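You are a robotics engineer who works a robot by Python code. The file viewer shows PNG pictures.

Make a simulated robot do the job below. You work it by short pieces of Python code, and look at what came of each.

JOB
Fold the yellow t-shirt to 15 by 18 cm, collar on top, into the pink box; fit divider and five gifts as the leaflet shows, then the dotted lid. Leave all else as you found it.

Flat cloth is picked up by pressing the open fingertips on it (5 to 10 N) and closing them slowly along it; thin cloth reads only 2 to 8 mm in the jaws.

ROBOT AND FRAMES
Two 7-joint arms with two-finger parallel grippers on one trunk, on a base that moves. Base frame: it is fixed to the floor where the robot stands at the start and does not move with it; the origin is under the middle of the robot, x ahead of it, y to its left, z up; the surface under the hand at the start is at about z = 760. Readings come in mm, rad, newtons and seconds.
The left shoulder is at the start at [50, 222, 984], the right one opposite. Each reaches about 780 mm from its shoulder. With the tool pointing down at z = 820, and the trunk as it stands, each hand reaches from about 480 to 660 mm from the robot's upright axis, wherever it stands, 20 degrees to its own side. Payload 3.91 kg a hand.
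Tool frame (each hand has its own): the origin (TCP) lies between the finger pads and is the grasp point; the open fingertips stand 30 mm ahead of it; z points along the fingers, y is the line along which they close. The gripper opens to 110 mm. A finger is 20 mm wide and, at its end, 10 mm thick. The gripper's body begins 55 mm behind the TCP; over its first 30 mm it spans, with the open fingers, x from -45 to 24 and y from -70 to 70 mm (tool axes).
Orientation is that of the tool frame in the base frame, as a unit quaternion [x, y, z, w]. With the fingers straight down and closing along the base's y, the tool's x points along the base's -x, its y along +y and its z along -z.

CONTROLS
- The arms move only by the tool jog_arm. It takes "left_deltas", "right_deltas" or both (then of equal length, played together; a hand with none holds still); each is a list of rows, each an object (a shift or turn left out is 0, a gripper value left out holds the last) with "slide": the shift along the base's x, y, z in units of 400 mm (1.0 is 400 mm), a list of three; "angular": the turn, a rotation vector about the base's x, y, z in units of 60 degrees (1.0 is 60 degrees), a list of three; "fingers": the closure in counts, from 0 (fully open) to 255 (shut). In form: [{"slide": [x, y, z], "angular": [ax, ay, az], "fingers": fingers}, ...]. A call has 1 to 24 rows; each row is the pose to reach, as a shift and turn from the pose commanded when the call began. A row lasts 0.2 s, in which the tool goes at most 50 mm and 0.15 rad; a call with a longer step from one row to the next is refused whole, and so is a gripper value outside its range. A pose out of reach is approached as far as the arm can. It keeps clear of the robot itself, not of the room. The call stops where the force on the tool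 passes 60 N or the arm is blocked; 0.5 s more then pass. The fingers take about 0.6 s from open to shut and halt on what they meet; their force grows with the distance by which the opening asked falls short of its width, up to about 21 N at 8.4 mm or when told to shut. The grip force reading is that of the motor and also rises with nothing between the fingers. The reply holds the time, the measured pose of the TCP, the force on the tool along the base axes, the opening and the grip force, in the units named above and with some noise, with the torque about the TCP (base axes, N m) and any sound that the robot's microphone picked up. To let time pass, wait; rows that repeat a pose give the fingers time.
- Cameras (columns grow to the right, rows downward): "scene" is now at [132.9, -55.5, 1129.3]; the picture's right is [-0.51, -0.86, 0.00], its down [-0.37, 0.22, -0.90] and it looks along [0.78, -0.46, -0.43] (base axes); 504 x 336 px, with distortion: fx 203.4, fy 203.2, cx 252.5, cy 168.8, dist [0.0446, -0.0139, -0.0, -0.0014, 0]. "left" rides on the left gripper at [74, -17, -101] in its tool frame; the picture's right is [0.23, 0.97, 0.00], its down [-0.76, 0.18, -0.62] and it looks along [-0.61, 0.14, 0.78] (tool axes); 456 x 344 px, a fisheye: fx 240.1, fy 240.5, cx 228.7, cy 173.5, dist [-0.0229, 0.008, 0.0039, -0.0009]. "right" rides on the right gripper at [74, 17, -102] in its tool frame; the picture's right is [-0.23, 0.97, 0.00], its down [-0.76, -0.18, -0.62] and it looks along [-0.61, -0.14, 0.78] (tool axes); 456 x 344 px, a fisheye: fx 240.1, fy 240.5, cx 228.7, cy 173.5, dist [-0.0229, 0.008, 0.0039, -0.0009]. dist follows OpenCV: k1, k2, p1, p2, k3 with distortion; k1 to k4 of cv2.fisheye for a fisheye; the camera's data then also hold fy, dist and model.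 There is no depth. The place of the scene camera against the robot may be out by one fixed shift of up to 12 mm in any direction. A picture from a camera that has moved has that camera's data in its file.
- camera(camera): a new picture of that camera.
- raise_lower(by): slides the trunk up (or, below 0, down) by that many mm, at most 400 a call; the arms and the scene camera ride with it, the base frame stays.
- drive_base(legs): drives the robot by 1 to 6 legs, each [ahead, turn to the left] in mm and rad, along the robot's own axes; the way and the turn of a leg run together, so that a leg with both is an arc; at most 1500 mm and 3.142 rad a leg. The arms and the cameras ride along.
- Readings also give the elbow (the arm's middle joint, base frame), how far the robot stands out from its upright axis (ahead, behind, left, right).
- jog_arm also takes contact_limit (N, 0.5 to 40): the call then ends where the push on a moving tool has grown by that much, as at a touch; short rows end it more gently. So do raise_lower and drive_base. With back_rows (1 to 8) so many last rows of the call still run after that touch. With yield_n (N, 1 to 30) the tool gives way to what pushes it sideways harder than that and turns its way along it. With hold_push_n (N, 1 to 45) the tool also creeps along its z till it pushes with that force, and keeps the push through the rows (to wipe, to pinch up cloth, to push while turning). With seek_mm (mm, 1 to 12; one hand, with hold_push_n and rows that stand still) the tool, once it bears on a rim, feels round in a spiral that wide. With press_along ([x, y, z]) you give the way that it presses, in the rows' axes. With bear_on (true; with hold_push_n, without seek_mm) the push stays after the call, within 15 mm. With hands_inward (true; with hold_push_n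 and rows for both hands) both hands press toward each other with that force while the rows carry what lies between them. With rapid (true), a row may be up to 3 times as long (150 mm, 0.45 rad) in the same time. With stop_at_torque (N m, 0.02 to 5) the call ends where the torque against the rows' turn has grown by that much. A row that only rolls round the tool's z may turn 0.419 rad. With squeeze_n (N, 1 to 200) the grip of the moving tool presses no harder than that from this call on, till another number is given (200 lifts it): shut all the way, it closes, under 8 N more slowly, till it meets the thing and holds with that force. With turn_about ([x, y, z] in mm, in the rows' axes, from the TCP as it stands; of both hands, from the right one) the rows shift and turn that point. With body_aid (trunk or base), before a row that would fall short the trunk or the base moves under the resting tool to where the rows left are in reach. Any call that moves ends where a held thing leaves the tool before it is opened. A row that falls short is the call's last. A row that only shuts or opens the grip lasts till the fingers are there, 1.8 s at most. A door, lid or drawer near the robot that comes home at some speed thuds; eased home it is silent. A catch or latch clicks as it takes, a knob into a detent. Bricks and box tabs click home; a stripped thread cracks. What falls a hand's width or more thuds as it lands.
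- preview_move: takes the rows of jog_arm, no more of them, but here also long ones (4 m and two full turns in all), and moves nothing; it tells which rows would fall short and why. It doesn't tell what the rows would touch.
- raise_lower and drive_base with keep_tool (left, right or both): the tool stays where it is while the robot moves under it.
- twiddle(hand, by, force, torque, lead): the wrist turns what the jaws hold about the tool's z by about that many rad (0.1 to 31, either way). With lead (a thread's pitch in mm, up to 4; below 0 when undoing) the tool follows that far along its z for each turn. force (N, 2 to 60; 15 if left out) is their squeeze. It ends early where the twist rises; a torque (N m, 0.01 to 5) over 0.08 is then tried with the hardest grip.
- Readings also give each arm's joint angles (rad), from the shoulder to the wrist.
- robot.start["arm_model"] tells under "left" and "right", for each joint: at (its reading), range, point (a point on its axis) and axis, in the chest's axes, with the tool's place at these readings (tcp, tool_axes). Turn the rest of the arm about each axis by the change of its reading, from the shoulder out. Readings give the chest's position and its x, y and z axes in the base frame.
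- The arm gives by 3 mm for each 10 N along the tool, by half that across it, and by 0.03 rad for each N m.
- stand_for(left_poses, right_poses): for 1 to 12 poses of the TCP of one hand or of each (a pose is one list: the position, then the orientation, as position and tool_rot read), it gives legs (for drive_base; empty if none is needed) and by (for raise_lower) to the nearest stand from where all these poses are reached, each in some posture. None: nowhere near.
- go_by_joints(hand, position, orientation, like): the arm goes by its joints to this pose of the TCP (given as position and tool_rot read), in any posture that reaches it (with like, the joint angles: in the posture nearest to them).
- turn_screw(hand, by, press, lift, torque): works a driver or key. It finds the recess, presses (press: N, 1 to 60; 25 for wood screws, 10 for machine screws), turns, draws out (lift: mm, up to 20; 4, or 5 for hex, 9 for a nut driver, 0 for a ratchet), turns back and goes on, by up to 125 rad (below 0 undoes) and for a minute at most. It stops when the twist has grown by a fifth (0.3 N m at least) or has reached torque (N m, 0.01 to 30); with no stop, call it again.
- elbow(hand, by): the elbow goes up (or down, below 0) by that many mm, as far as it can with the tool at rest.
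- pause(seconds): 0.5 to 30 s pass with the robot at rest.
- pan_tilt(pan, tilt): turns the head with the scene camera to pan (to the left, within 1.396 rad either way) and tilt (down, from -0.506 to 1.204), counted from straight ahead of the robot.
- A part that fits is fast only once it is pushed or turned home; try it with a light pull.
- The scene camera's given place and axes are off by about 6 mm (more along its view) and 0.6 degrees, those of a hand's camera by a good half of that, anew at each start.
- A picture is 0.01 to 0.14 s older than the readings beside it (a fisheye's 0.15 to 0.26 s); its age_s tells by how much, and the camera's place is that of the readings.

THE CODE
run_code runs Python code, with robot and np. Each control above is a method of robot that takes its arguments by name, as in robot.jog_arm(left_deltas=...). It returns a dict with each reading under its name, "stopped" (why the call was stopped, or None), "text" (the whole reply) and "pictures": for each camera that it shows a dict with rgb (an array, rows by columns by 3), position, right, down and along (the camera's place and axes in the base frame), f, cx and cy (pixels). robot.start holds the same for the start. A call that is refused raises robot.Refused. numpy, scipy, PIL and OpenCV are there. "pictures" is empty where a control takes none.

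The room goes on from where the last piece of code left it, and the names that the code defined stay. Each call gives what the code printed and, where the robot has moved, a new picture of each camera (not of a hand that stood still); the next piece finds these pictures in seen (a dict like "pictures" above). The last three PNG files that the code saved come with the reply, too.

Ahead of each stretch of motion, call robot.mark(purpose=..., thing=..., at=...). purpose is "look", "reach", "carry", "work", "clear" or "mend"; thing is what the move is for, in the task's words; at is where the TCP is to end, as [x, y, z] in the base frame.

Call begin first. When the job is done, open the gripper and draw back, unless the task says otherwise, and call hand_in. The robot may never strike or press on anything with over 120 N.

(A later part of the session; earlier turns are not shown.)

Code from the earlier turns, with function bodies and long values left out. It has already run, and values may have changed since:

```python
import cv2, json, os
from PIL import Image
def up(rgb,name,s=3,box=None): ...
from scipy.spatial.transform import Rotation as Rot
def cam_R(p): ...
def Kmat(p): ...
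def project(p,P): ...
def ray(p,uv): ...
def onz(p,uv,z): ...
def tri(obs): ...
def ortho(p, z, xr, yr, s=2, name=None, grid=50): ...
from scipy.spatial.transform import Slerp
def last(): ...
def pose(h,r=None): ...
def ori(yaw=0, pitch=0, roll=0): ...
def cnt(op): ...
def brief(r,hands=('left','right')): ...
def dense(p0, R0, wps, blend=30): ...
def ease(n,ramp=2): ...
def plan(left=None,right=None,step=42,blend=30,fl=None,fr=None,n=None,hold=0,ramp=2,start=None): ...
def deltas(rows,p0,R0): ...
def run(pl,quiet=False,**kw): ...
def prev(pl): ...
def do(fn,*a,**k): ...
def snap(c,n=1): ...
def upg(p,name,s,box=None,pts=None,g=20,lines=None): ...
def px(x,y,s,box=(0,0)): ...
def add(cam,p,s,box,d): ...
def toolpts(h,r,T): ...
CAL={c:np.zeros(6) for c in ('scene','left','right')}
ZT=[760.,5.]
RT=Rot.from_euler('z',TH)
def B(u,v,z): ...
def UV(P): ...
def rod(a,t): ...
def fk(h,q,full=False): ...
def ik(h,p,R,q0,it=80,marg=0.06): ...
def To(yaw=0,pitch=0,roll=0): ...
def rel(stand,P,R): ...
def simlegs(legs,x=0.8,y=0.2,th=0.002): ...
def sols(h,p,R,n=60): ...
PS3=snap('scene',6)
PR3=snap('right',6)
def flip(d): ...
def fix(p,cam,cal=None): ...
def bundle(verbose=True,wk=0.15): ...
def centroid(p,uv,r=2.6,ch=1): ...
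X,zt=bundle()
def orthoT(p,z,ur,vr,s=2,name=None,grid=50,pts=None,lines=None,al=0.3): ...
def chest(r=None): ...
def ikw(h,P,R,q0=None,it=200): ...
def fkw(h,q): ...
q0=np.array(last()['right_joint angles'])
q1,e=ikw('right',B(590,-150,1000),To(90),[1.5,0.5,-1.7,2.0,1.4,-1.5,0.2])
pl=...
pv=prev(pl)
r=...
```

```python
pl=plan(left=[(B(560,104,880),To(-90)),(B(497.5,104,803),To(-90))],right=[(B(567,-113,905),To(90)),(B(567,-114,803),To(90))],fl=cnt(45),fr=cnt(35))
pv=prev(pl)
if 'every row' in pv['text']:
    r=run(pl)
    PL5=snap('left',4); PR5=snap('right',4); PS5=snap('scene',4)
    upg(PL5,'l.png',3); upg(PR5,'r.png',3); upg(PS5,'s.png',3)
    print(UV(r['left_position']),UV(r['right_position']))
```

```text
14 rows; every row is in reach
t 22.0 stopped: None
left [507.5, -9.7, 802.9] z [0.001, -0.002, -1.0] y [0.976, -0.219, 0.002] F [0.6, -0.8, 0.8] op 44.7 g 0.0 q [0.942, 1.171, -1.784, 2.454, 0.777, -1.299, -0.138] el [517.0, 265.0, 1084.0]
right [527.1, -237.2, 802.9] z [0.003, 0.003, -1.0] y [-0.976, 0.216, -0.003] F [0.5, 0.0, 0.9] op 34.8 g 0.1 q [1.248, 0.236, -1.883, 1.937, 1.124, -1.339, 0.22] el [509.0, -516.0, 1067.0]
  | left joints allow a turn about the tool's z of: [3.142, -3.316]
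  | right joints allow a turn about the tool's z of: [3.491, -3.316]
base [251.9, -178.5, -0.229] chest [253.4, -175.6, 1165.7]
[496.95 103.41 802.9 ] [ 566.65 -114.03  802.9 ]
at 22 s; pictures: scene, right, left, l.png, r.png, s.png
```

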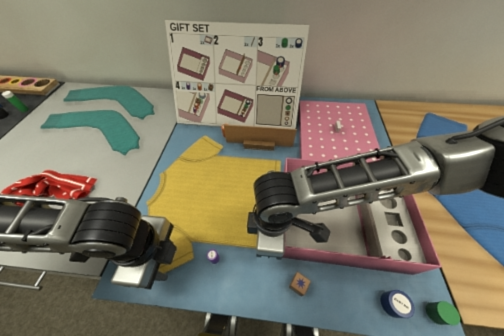

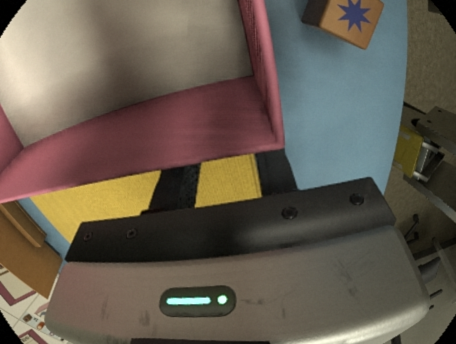

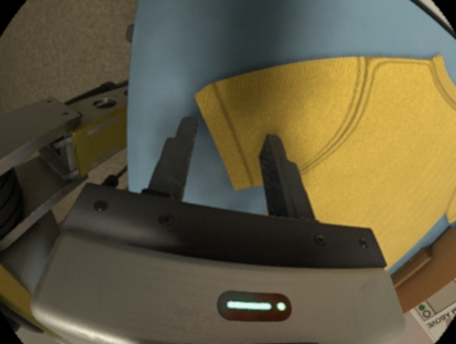

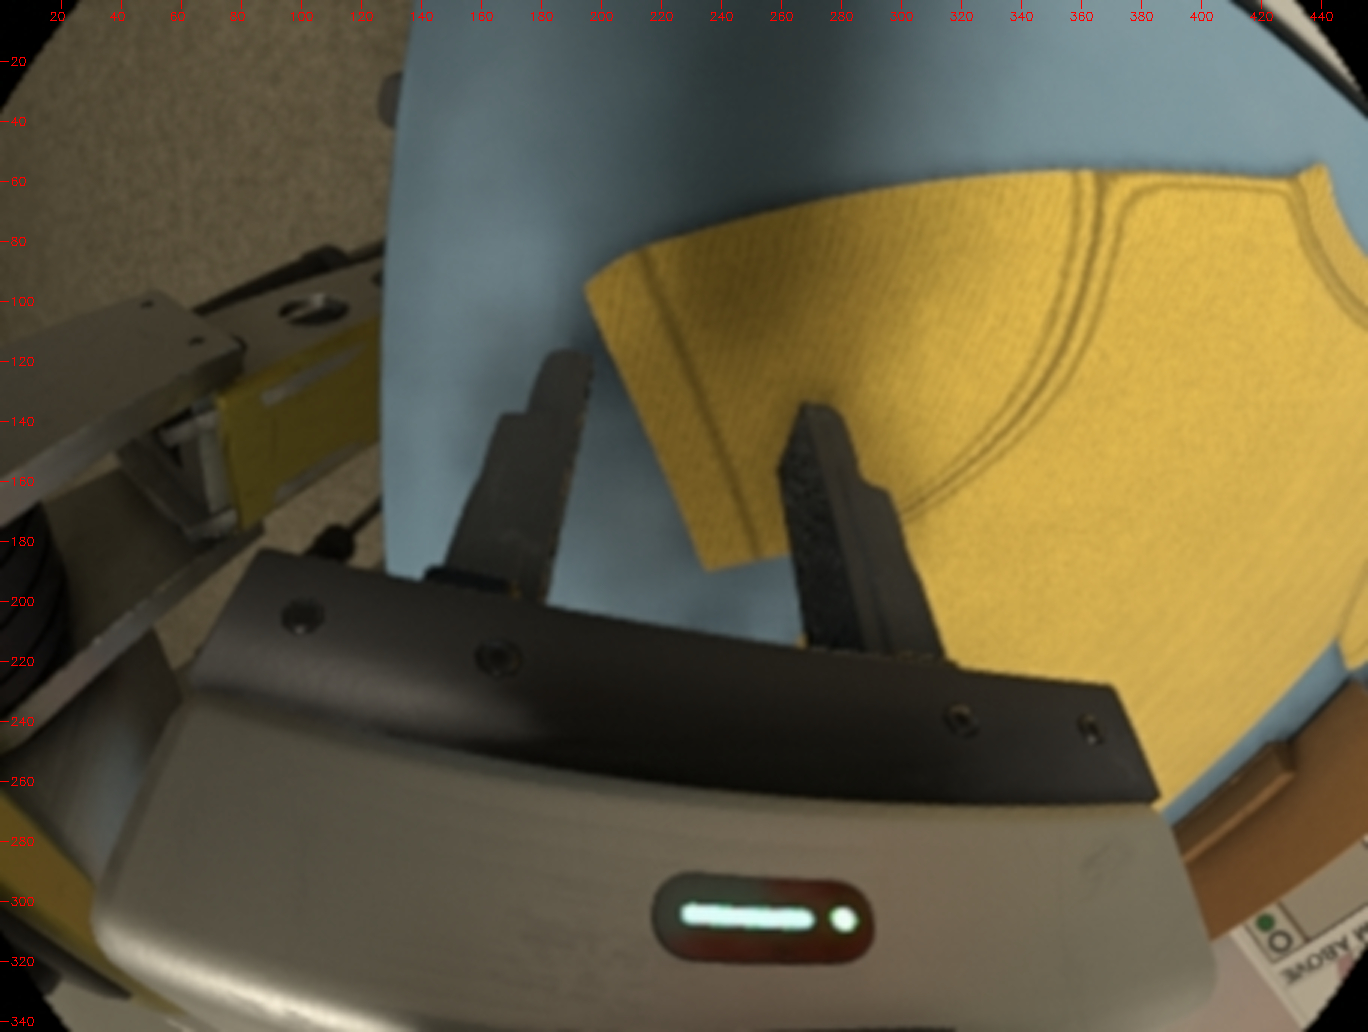

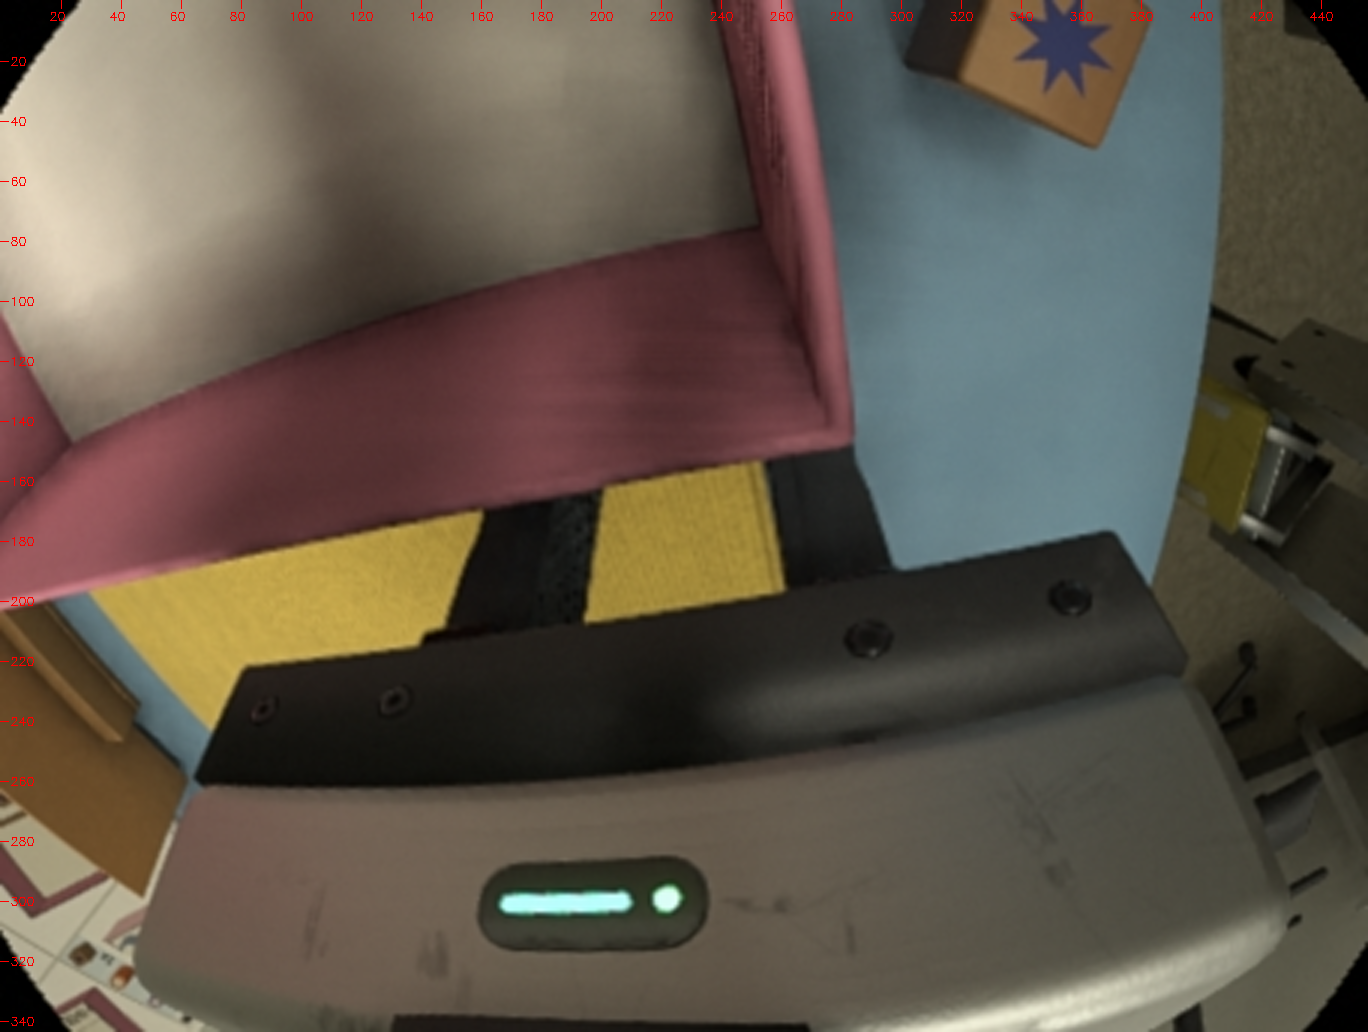

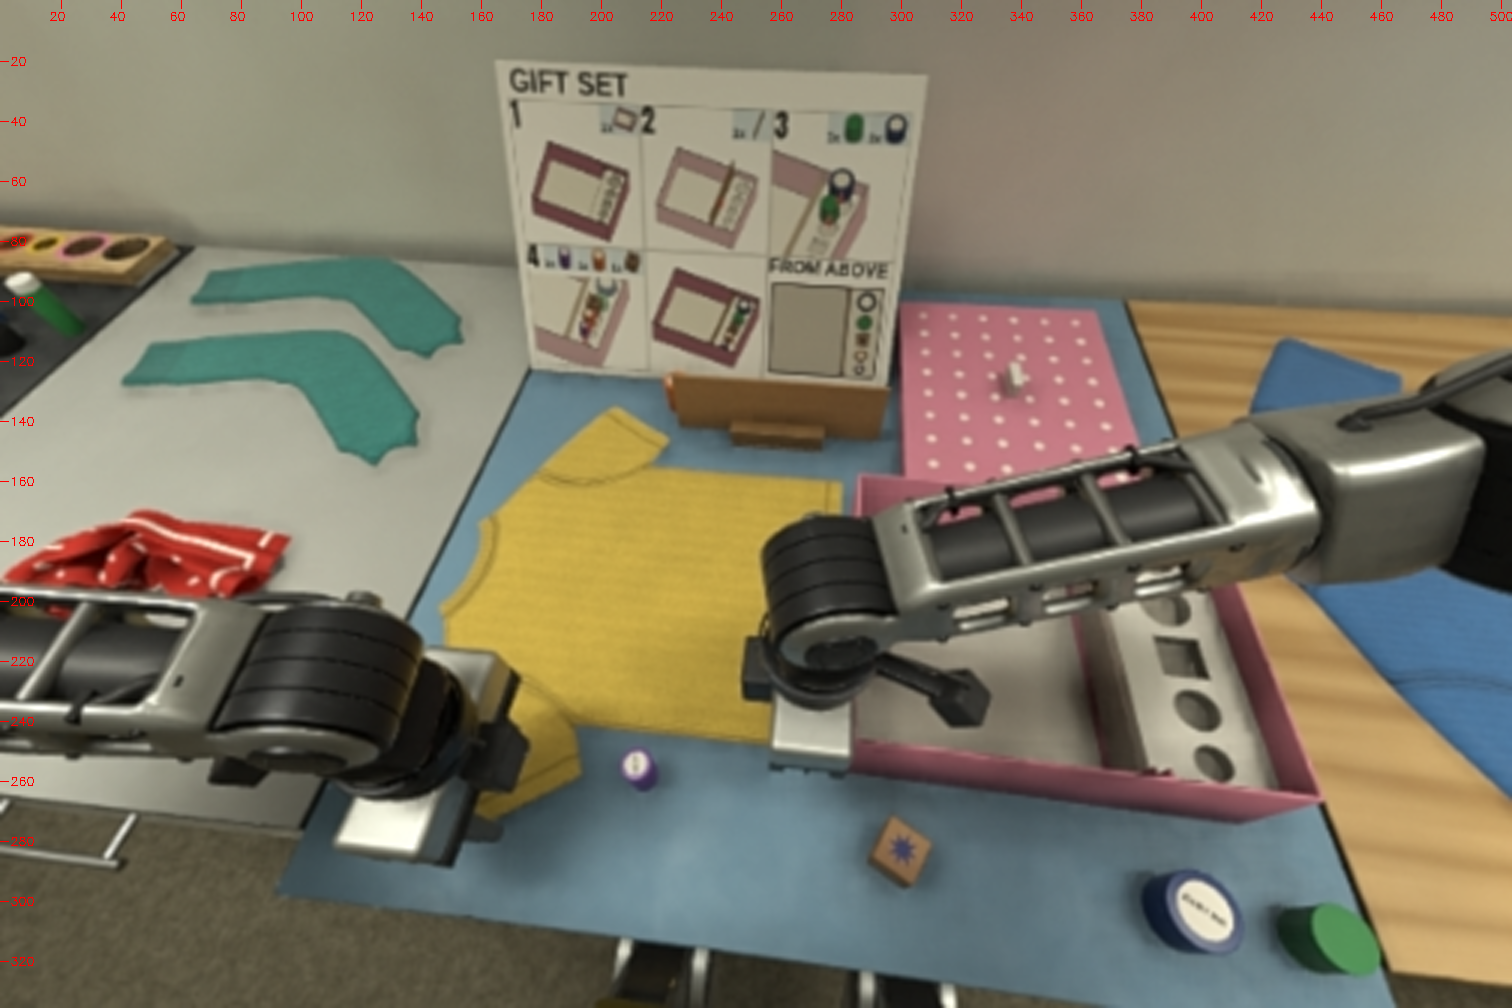

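```python
robot.mark(purpose='work',thing='yellow t-shirt: pinch near sleeve and hem corner',at=B(567,-114,788).tolist())
pl=plan(left=[(B(501,107,794),To(-90))],right=[(B(568,-114,794),To(90))],n=2,hold=5)
r=run(pl,hold_push_n=7)
print(UV(r['left_position']),UV(r['right_position']))
PL6=snap('left',2); upg(PL6,'l.png',5,(130,50,380,230))
```

```text
t 23.6 stopped: None
left [512.4, -7.0, 792.6] z [0.001, -0.002, -1.0] y [0.973, -0.23, 0.002] F [-1.6, 0.7, 6.5] op 44.7 g 0.1 q [0.93, 1.168, -1.789, 2.414, 0.766, -1.267, -0.166] el [516.0, 264.0, 1082.0]
right [528.6, -237.6, 791.1] z [0.009, 0.002, -1.0] y [-0.974, 0.225, -0.008] F [2.5, -0.7, 7.1] op 34.8 g 0.5 q [1.225, 0.232, -1.897, 1.909, 1.096, -1.321, 0.222] el [507.0, -515.0, 1060.1]
  | left joints allow a turn about the tool's z of: [3.142, -3.316]
  | right joints allow a turn about the tool's z of: [3.665, -3.316]
base [251.9, -178.4, -0.229] chest [253.0, -175.6, 1165.8]
[501.12 107.13 792.6 ] [ 568.2  -114.09  791.1 ]
at 24 s; pictures: scene, right, left, l.png
```

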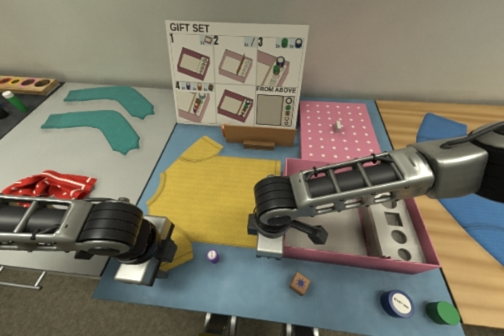

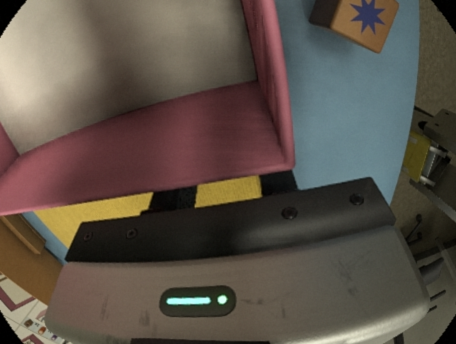

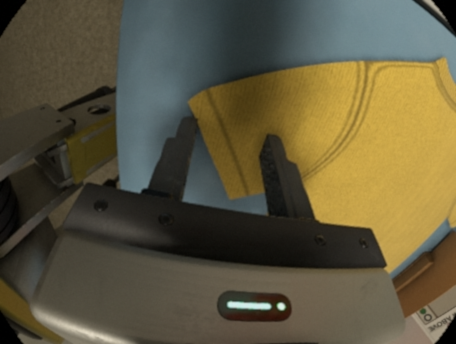

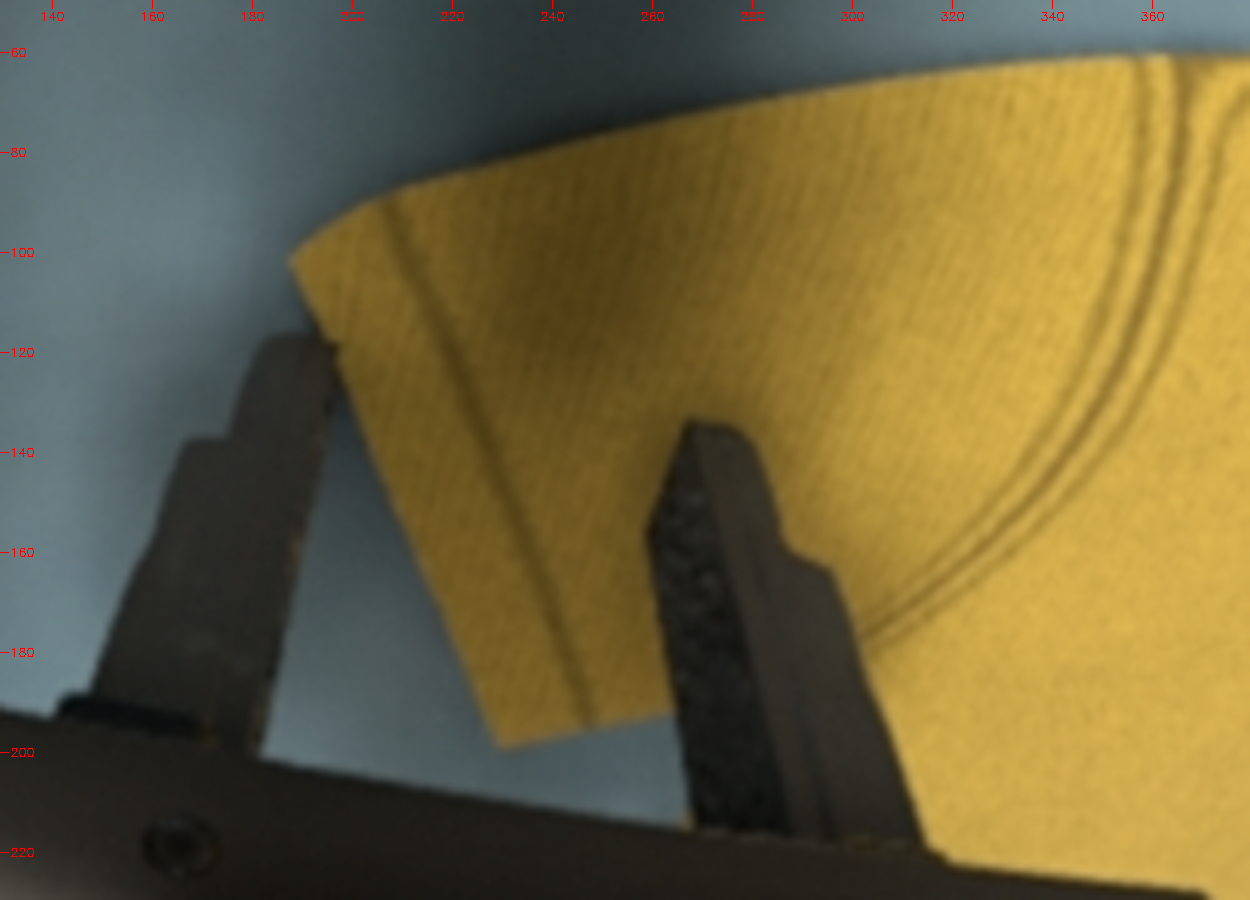

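```python
def pinch(spec,push=7,n=9,tail=3,upto=1.0):
    # spec: hand -> (opening now, direction (base) toward the finger that is to stay put, share)
    pl={}
    for h,(op,d,sh) in spec.items():
        p,R=pose(h); rows=[]
        for i in range(1,n+1):
            o=op*(1-upto*i/n); rows.append((p+np.asarray(d)*sh*(op-max(o,4))/2,R,cnt(o)))
        pl[h]=rows+[rows[-1]]*tail
    return run(pl,hold_push_n=push)
eu=B(1,0,0); ev=B(0,1,0); ez=np.array([0,0,1.])
r=pinch({'left':(45,eu,1),'right':(35,eu,1)})
print(UV(r['left_position']),UV(r['right_position']))
PL6=snap('left',2); upg(PL6,'l.png',5,(130,50,380,230))
PS6=snap('scene',2); upg(PS6,'s.png',6,(100,120,320,300))
```

```text
t 31.0 stopped: None
left [532.0, -12.1, 792.5] z [0.002, 0.001, -1.0] y [0.974, -0.226, 0.001] F [-0.2, 0.5, 7.8] op 4.7 g 3.0 q [0.958, 1.141, -1.759, 2.36, 0.833, -1.269, -0.206] el [524.0, 259.0, 1081.0]
right [542.8, -240.5, 791.2] z [0.006, 0.005, -1.0] y [-0.975, 0.223, -0.005] F [-1.0, 2.6, 7.1] op 3.6 g 7.2 q [1.232, 0.237, -1.883, 1.866, 1.122, -1.307, 0.166] el [507.0, -516.0, 1063.0]
  | left joints allow a turn about the tool's z of: [3.142, -3.316]
  | right joints allow a turn about the tool's z of: [3.665, -3.316]
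base [251.9, -178.4, -0.229] chest [252.6, -175.6, 1165.8]
[521.37 106.52 792.5 ] [ 582.69 -113.76  791.2 ]
at 31 s; pictures: scene, right, left, l.png, s.png
```

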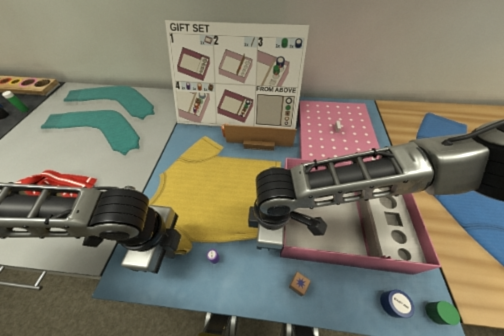

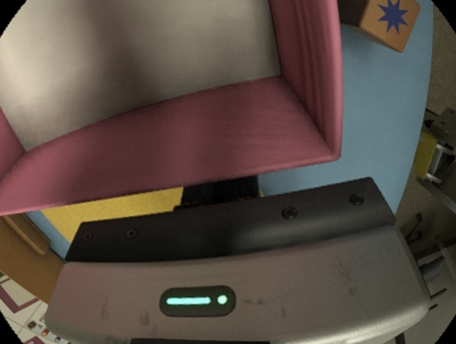

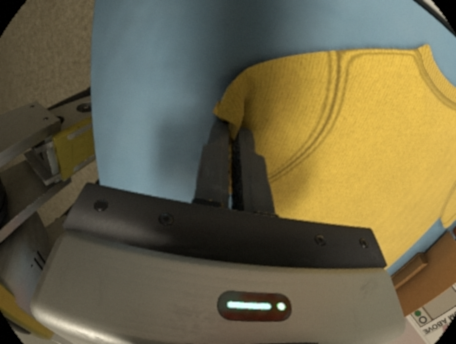

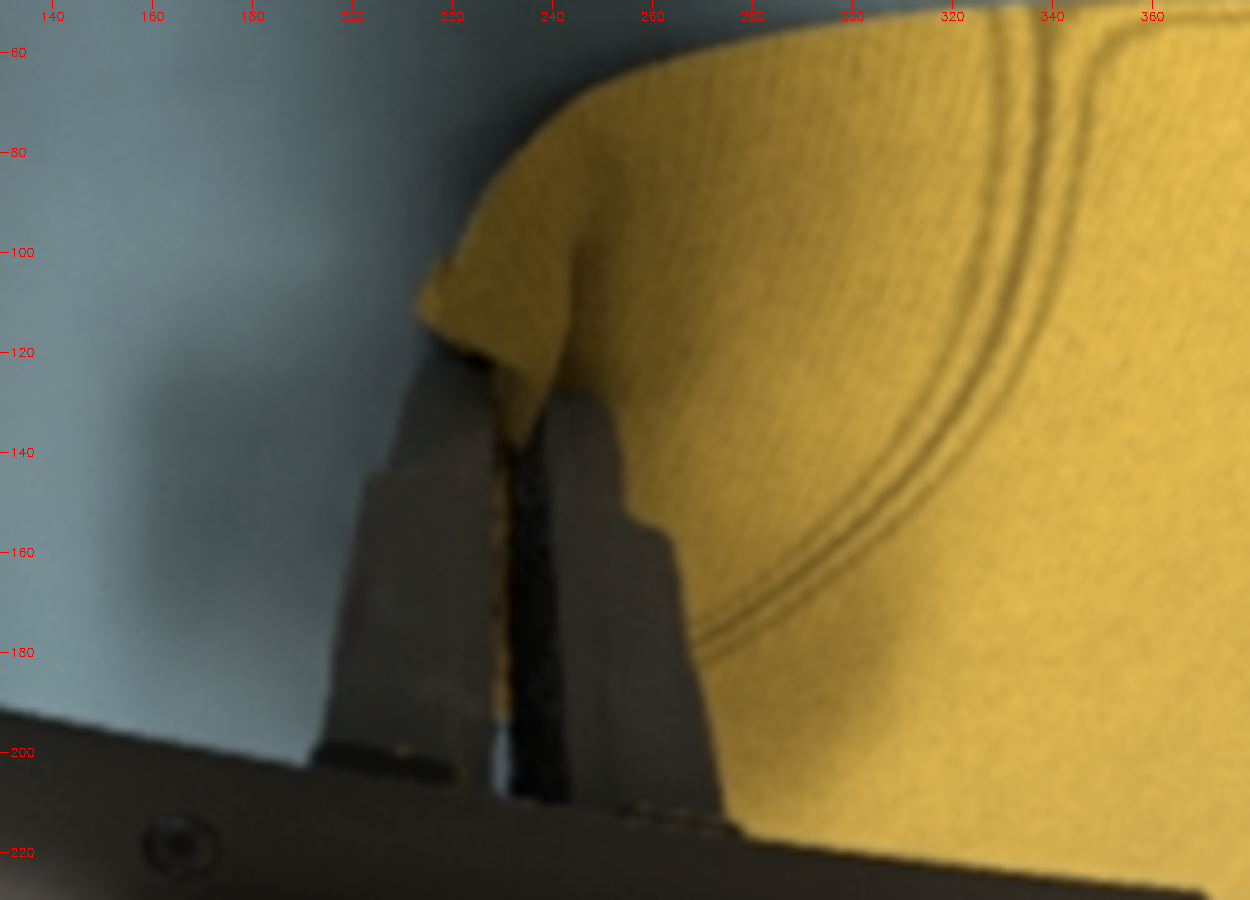

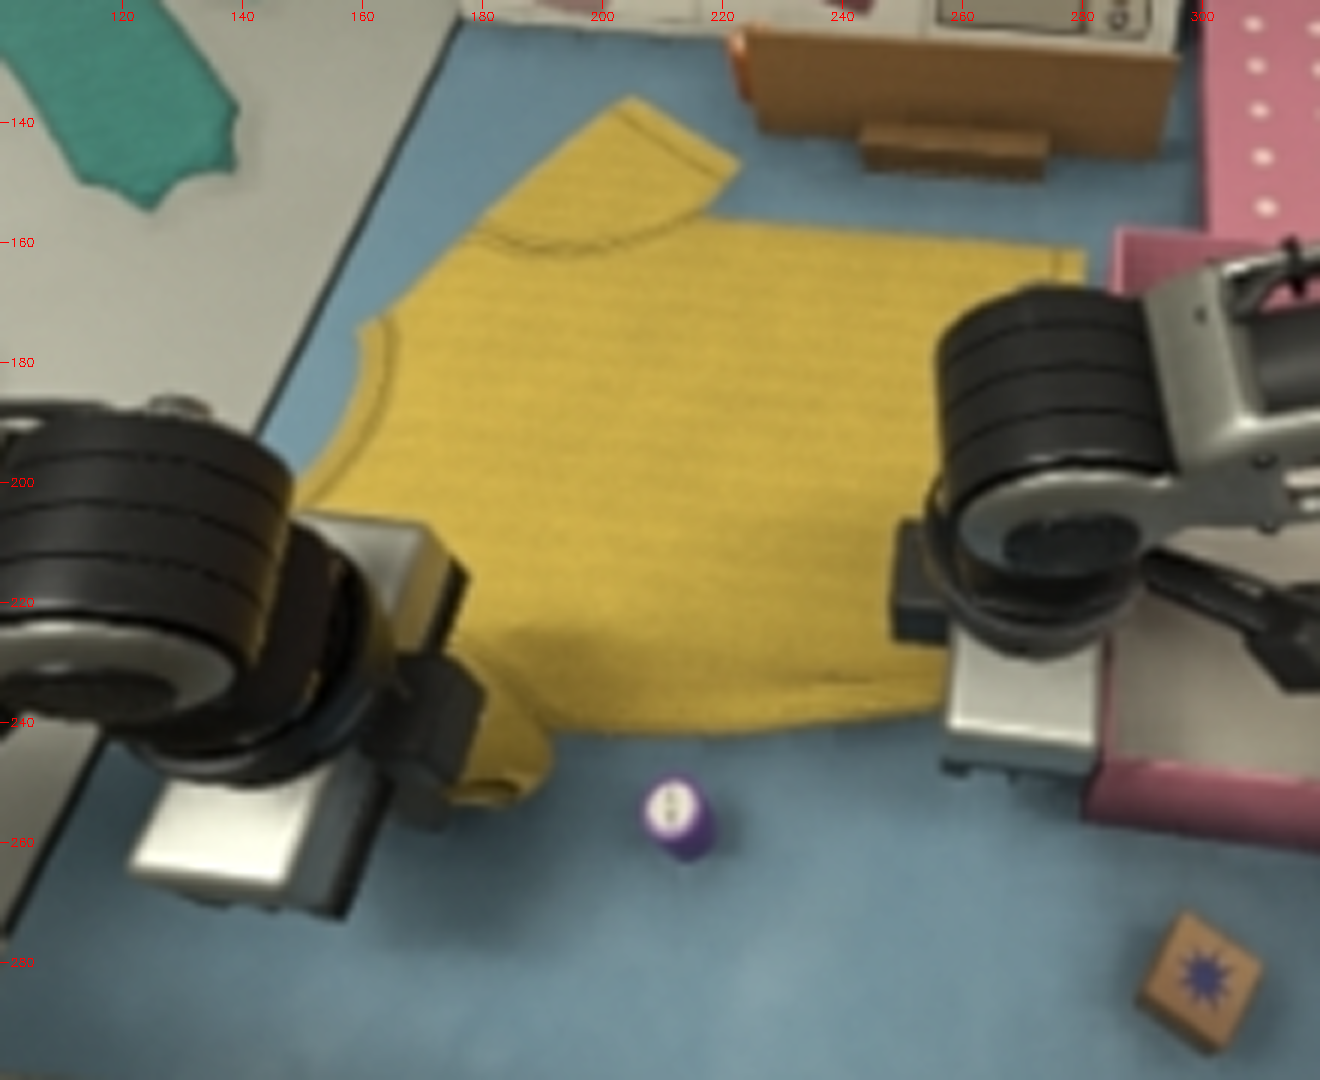

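```python
ZT[0]=759.5; ZT[1]=0.7
X,zt=bundle(False); print(zt,{c:np.round(v,2).tolist() for c,v in CAL.items()})
def ymask(p):
    a=np.asarray(p['rgb'],float); return (a[...,0]+a[...,1])/2-a[...,2]
def edges(p,z,vs,ur=(440,930)):
    out=[]
    m=ymask(p).astype(np.float32)
    for v in vs:
        us=np.arange(ur[0],ur[1],0.5); uv=project(p,RT.apply(np.c_[us,np.full(len(us),v),np.full(len(us),z)])).astype(np.float32)
        val=cv2.remap(m,uv[None,:,0],uv[None,:,1],cv2.INTER_LINEAR)[0]>42
        ch=np.nonzero(np.diff(val.astype(int)))[0]; out.append((v,us[ch].round(1).tolist()))
    return out
for p in (PS3,PS6): print(edges(fix(p,'scene'),762,[-128,-60,0,40,120,214],(440,930)))
orthoT(fix(PS6,'scene'),762,(440,930),(-170,260),2.5,'o.png')
def tipP(tip,R): return np.asarray(tip,float)-R.apply([0,0,30])
def tipof(h):
    p,R=pose(h); return p+R.apply([0,0,30])
def lean(R,axis,deg): return Rot.from_rotvec(np.asarray(axis,float)*np.radians(deg))*R
```

```text
759.0463417961291 {'scene': [-3.15, -3.09, 9.16, 0.19, -0.36, 0.56], 'left': [0.38, -0.3, -5.99, -0.21, 0.06, -0.1], 'right': [1.08, 0.53, -5.92, -0.43, 0.13, -0.02], 'shift': [6.08, 3.03, 3.45, -0.0, 0.0, -0.0]}
[(-128, [552.5, 819.0]), (-60, [551.5, 819.0, 924.5, 927.5]), (0, [551.5, 818.5, 914.0]), (40, [551.5, 819.0, 902.5]), (120, [473.0, 900.5]), (214, [636.0, 646.5, 727.0, 735.0])]
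[(-128, [790.5, 815.0, 926.5]), (-60, [569.0, 816.0, 881.0, 893.0, 913.5]), (0, [556.5, 815.5, 903.0]), (40, [553.0, 816.0, 896.0]), (120, [578.5, 897.5]), (214, [637.0, 646.0, 726.0, 731.0])]
at 31 s; pictures: o.png
```

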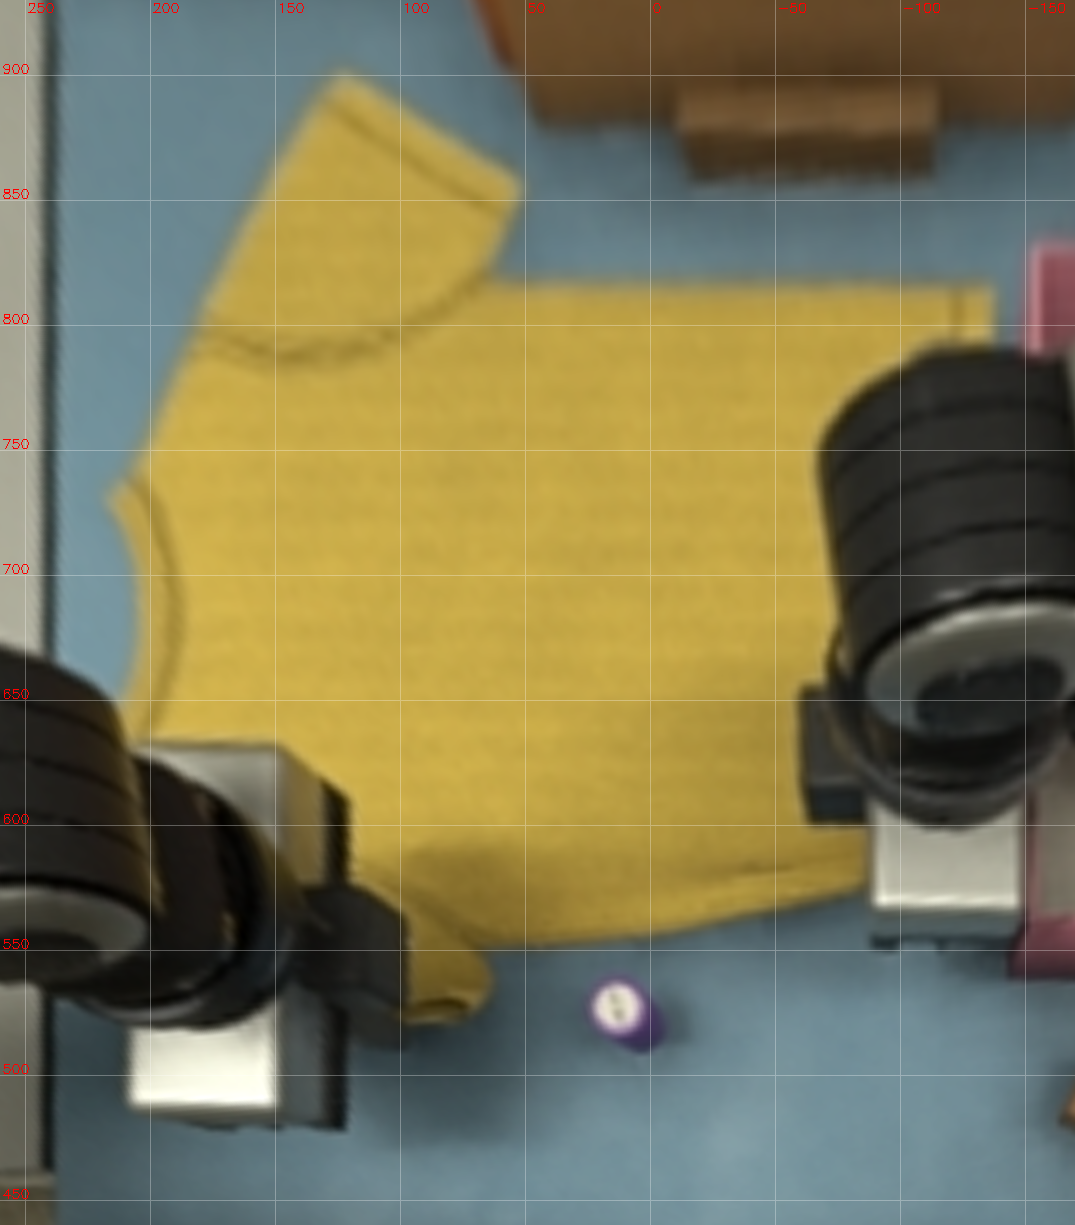

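```python
def arcrows(h,end,H,leanaxis,leandeg,n,ramp=2,l0=0.25,R1=None):
    t0=tipof(h); _,R0=pose(h); end=np.asarray(end,float); rows=[]
    R1=R1 if R1 is not None else lean(R0,leanaxis,leandeg); sl=Slerp([0,1],Rot.from_quat([R0.as_quat(),R1.as_quat()]))
    for e in ease(n,ramp):
        a=np.pi*e; f=(1-np.cos(a))/2
        tip=t0+(end-t0)*f+ez*H*np.sin(a)
        R=sl(np.clip((e-l0)/(1-l0),0,1)); rows.append((tipP(tip,R),R,None))
    return rows
robot.mark(purpose='work',thing='yellow t-shirt: fold the near side in',at=B(705,106,802).tolist())
pl={'left':arcrows('left',B(692,106,775),74,ev,25,14),'right':arcrows('right',B(632,-111,774),20,ev,25,14)}
pv=prev(pl)
if 'every row' in pv['text']:
    r=run(pl); print(UV(tipof('left')),UV(tipof('right')))
    PL6=snap('left',2); upg(PL6,'l.png',3)
    PS6=snap('scene',2); upg(PS6,'s.png',6,(100,120,320,300))
```

```text
14 rows; every row is in reach
t 34.3 stopped: None
left [710.9, -53.3, 800.1] z [-0.41, 0.096, -0.907] y [0.883, -0.206, -0.421] F [0.9, -0.1, 1.4] op 4.4 g 2.8 q [1.171, 0.651, -1.58, 1.321, 1.593, -1.588, -0.901] el [613.0, 137.0, 1068.0]
right [604.9, -252.5, 799.5] z [-0.409, 0.094, -0.908] y [-0.884, 0.204, 0.42] F [2.2, -0.2, 0.9] op 3.4 g 7.6 q [1.196, 0.148, -1.696, 1.297, 1.658, -1.477, -0.431] el [514.0, -490.0, 1054.0]
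  | left joints allow a turn about the tool's z of: [2.094, -3.84]
  | right joints allow a turn about the tool's z of: [3.491, -2.443]
base [251.9, -178.4, -0.229] chest [253.3, -175.5, 1164.6]
[692.32 106.21 772.89] [ 633.31 -111.63  772.27]
at 34 s; pictures: scene, right, left, l.png, s.png
```

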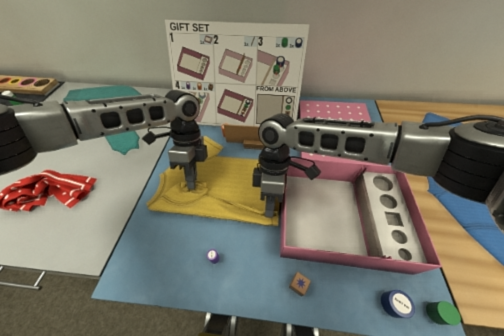

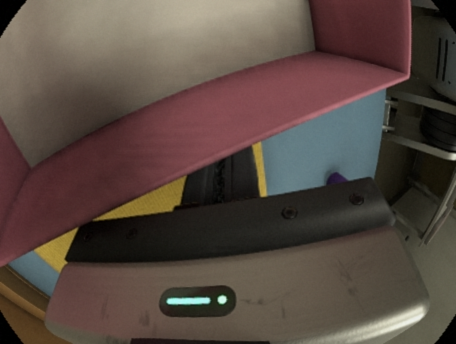

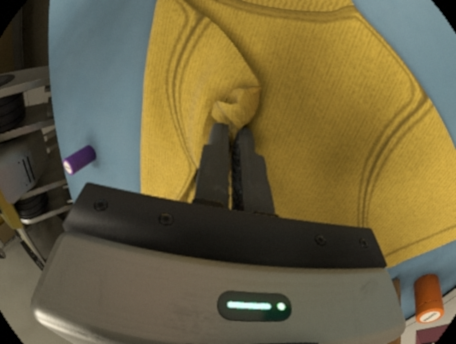

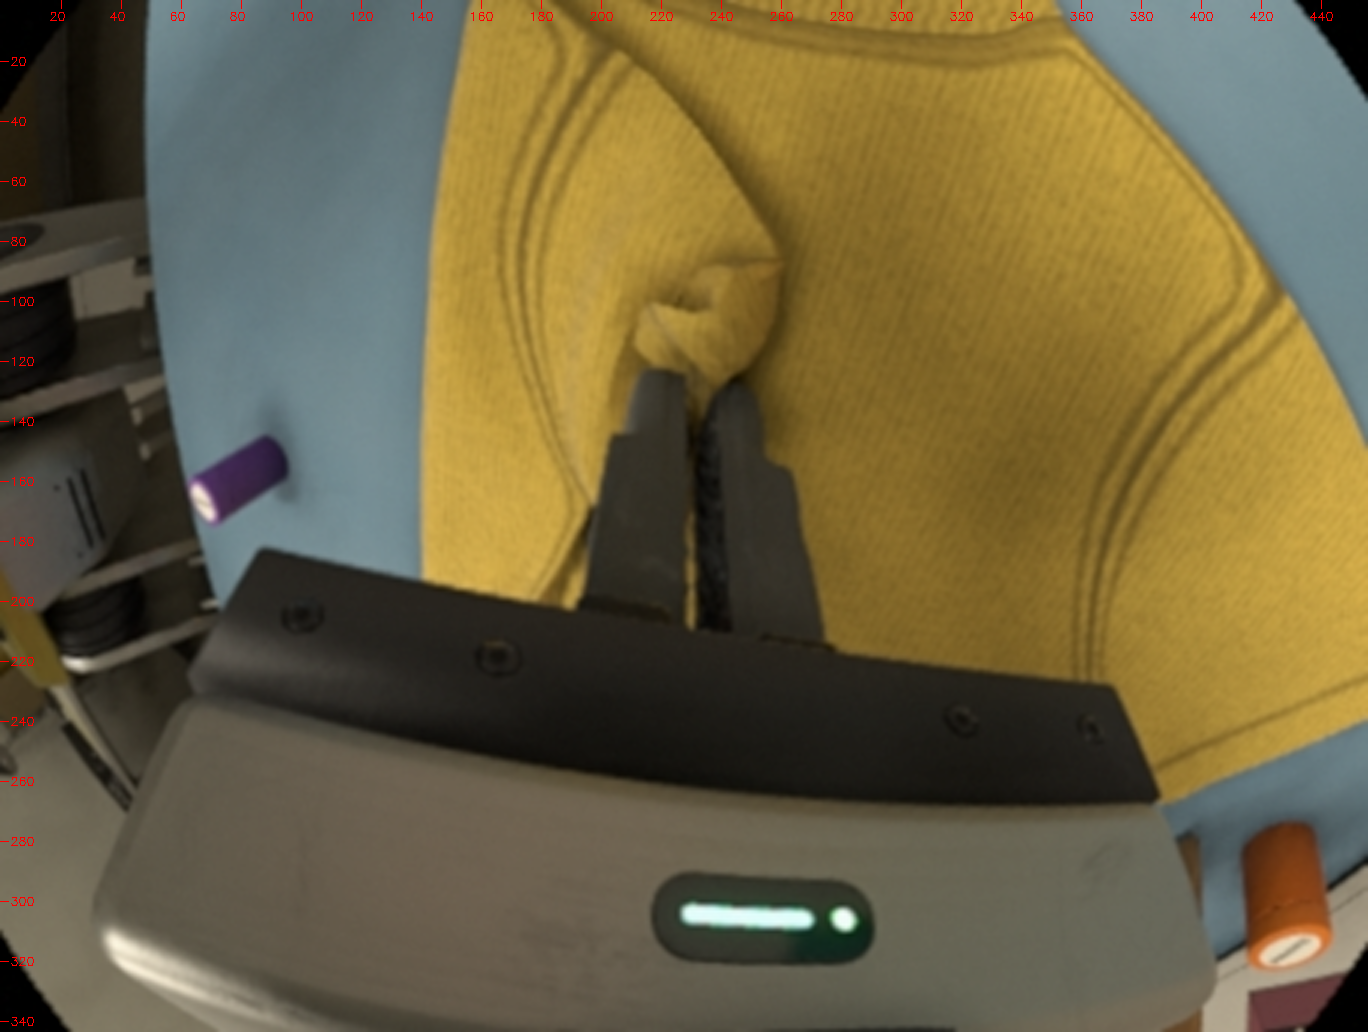

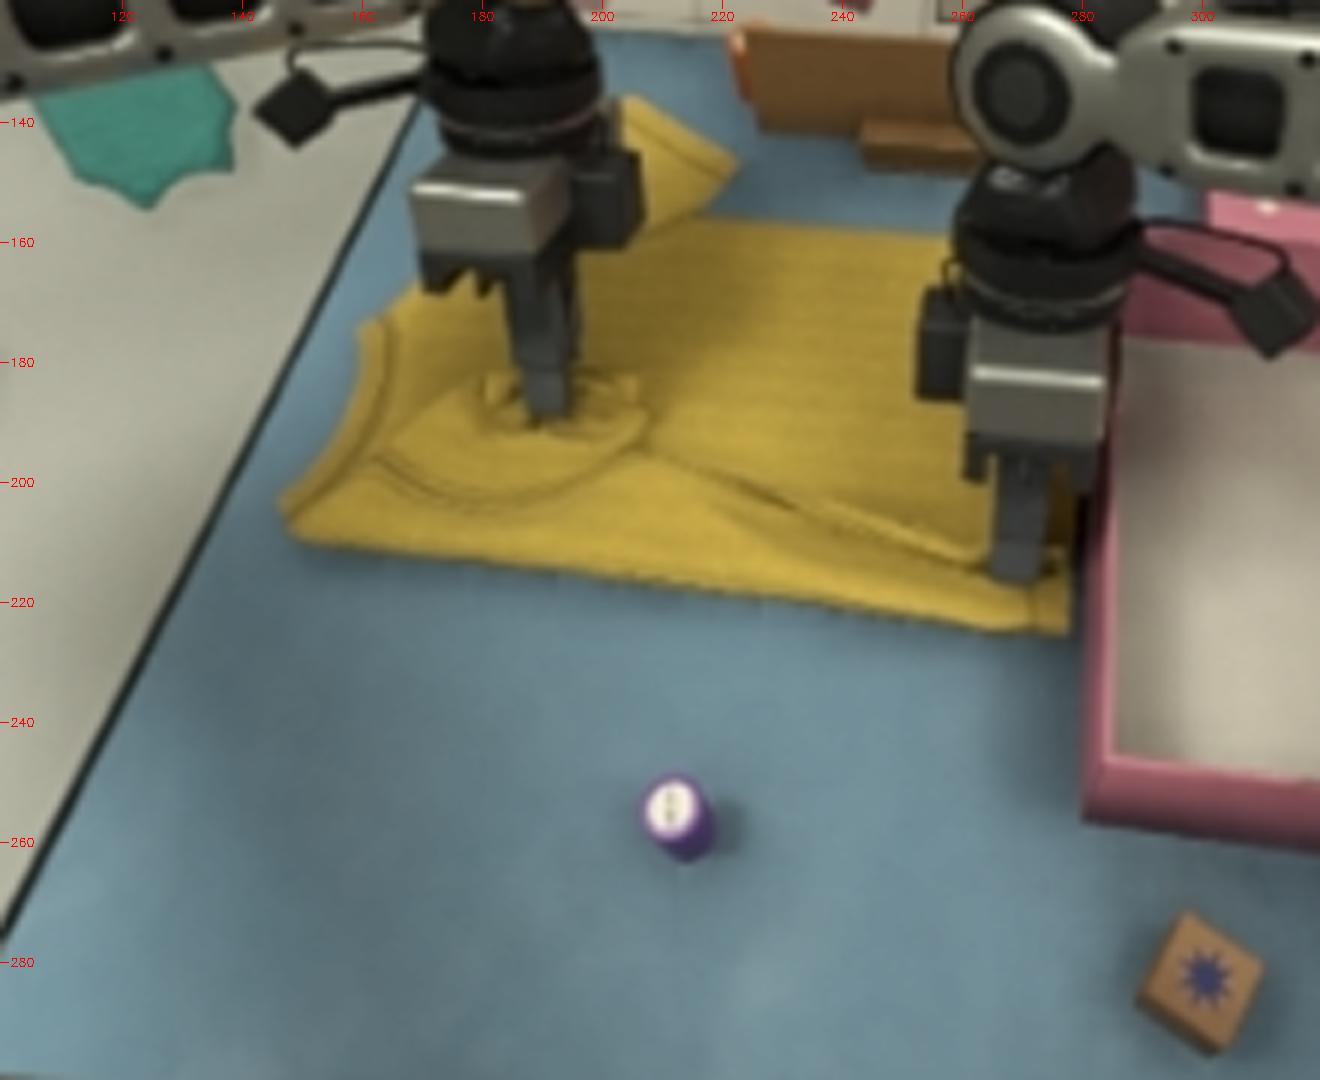

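```python
print(edges(fix(PS6,'scene'),765,[-130,-110,-60,0,40,120,170,195],(440,930)))
orthoT(fix(PS6,'scene'),765,(540,860),(-170,260),3,'o.png')
```

```text
[(-130, [610.0, 635.5]), (-110, [608.0, 628.0]), (-60, [610.5, 722.5, 776.5, 813.0, 877.0, 888.5]), (0, [612.5, 812.5, 927.0]), (40, [613.5, 812.5, 912.0]), (120, [616.5, 691.5, 866.5, 894.5]), (170, [617.5, 764.0]), (195, [619.0, 755.0])]
at 34 s; pictures: o.png
```

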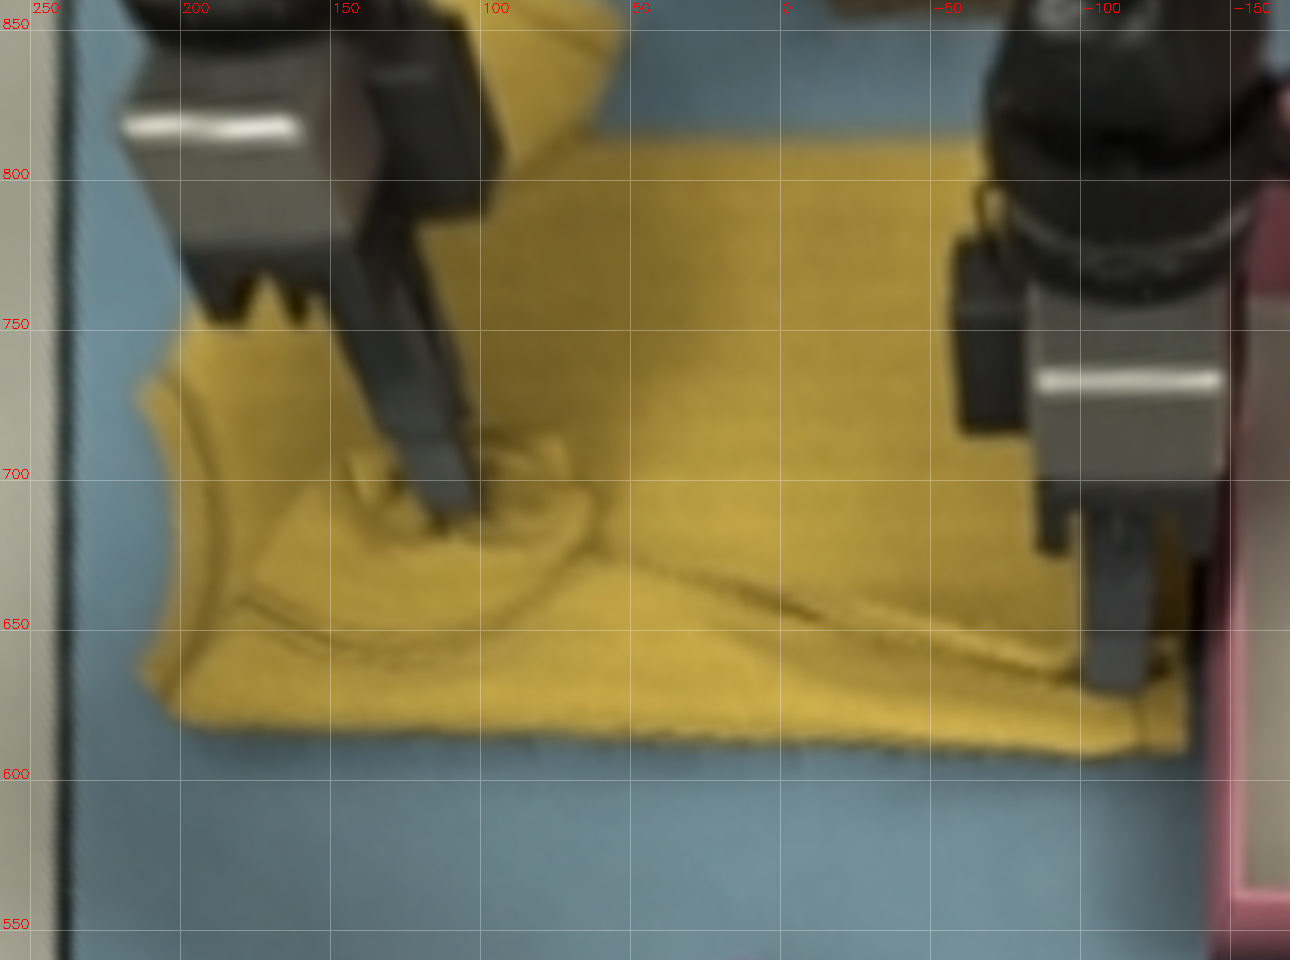

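```python
def tiprows(h,seq):
    # seq: (du,dv,dz,opening or None[,R]) relative to the present fingertip
    t0=tipof(h); _,R0=pose(h); out=[]
    for s in seq:
        R=s[4] if len(s)>4 else R0
        out.append((tipP(t0+B(*s[:3]),R),R,None if s[3] is None else cnt(s[3])))
    return out
robot.mark(purpose='clear',thing='yellow t-shirt: let go of the near side',at=B(750,106,860).tolist())
pl={'left':tiprows('left',[(-5,0,0,None),(-10,0,0,None),(-10,0,2,12),(-7,0,5,20),(-1,0,9,28),(10,0,15,36),(24,0,27,45),(38,0,45,45),(48,0,60,45)]),
    'right':tiprows('right',[(0,0,0,None),(0,0,0,None),(1,0,2,12),(4,0,5,20),(10,0,9,28),(20,0,15,35),(33,1,27,35),(46,2,45,35),(55,3,60,35)])}
r=run(pl)
PL6=snap('left',2); upg(PL6,'l.png',3)
PS6=snap('scene',4); upg(PS6,'s.png',6,(100,120,320,300))
print(edges(fix(PS6,'scene'),765,[-130,-110,-60,0,40,120,170,195],(440,930)))
orthoT(fix(PS6,'scene'),765,(540,860),(-170,260),3,'o.png')
```

```text
t 36.5 stopped: None
left [758.2, -63.2, 859.4] z [-0.413, 0.097, -0.906] y [0.882, -0.207, -0.424] F [0.4, 0.2, -2.3] op 44.7 g 0.1 q [1.283, 0.565, -1.522, 1.143, 1.634, -1.74, -0.984] el [630.0, 111.1, 1091.0]
right [658.4, -262.0, 859.3] z [-0.409, 0.094, -0.908] y [-0.884, 0.204, 0.42] F [1.8, 1.5, -1.7] op 34.8 g 0.1 q [1.314, 0.086, -1.632, 1.117, 1.747, -1.611, -0.545] el [531.0, -474.0, 1088.0]
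  | left joints allow a turn about the tool's z of: [1.92, -4.014]
  | right joints allow a turn about the tool's z of: [3.665, -2.443]
base [251.9, -178.4, -0.229] chest [253.3, -175.5, 1165.0]
[(-130, [609.0, 808.5]), (-110, [608.0, 709.0]), (-60, [609.5, 812.5]), (0, [612.5, 811.5]), (40, [613.5, 811.5]), (120, [616.0, 894.5]), (170, [617.0, 799.5]), (195, [619.0, 759.5])]
at 37 s; pictures: scene, right, left, l.png, s.png, o.png
```

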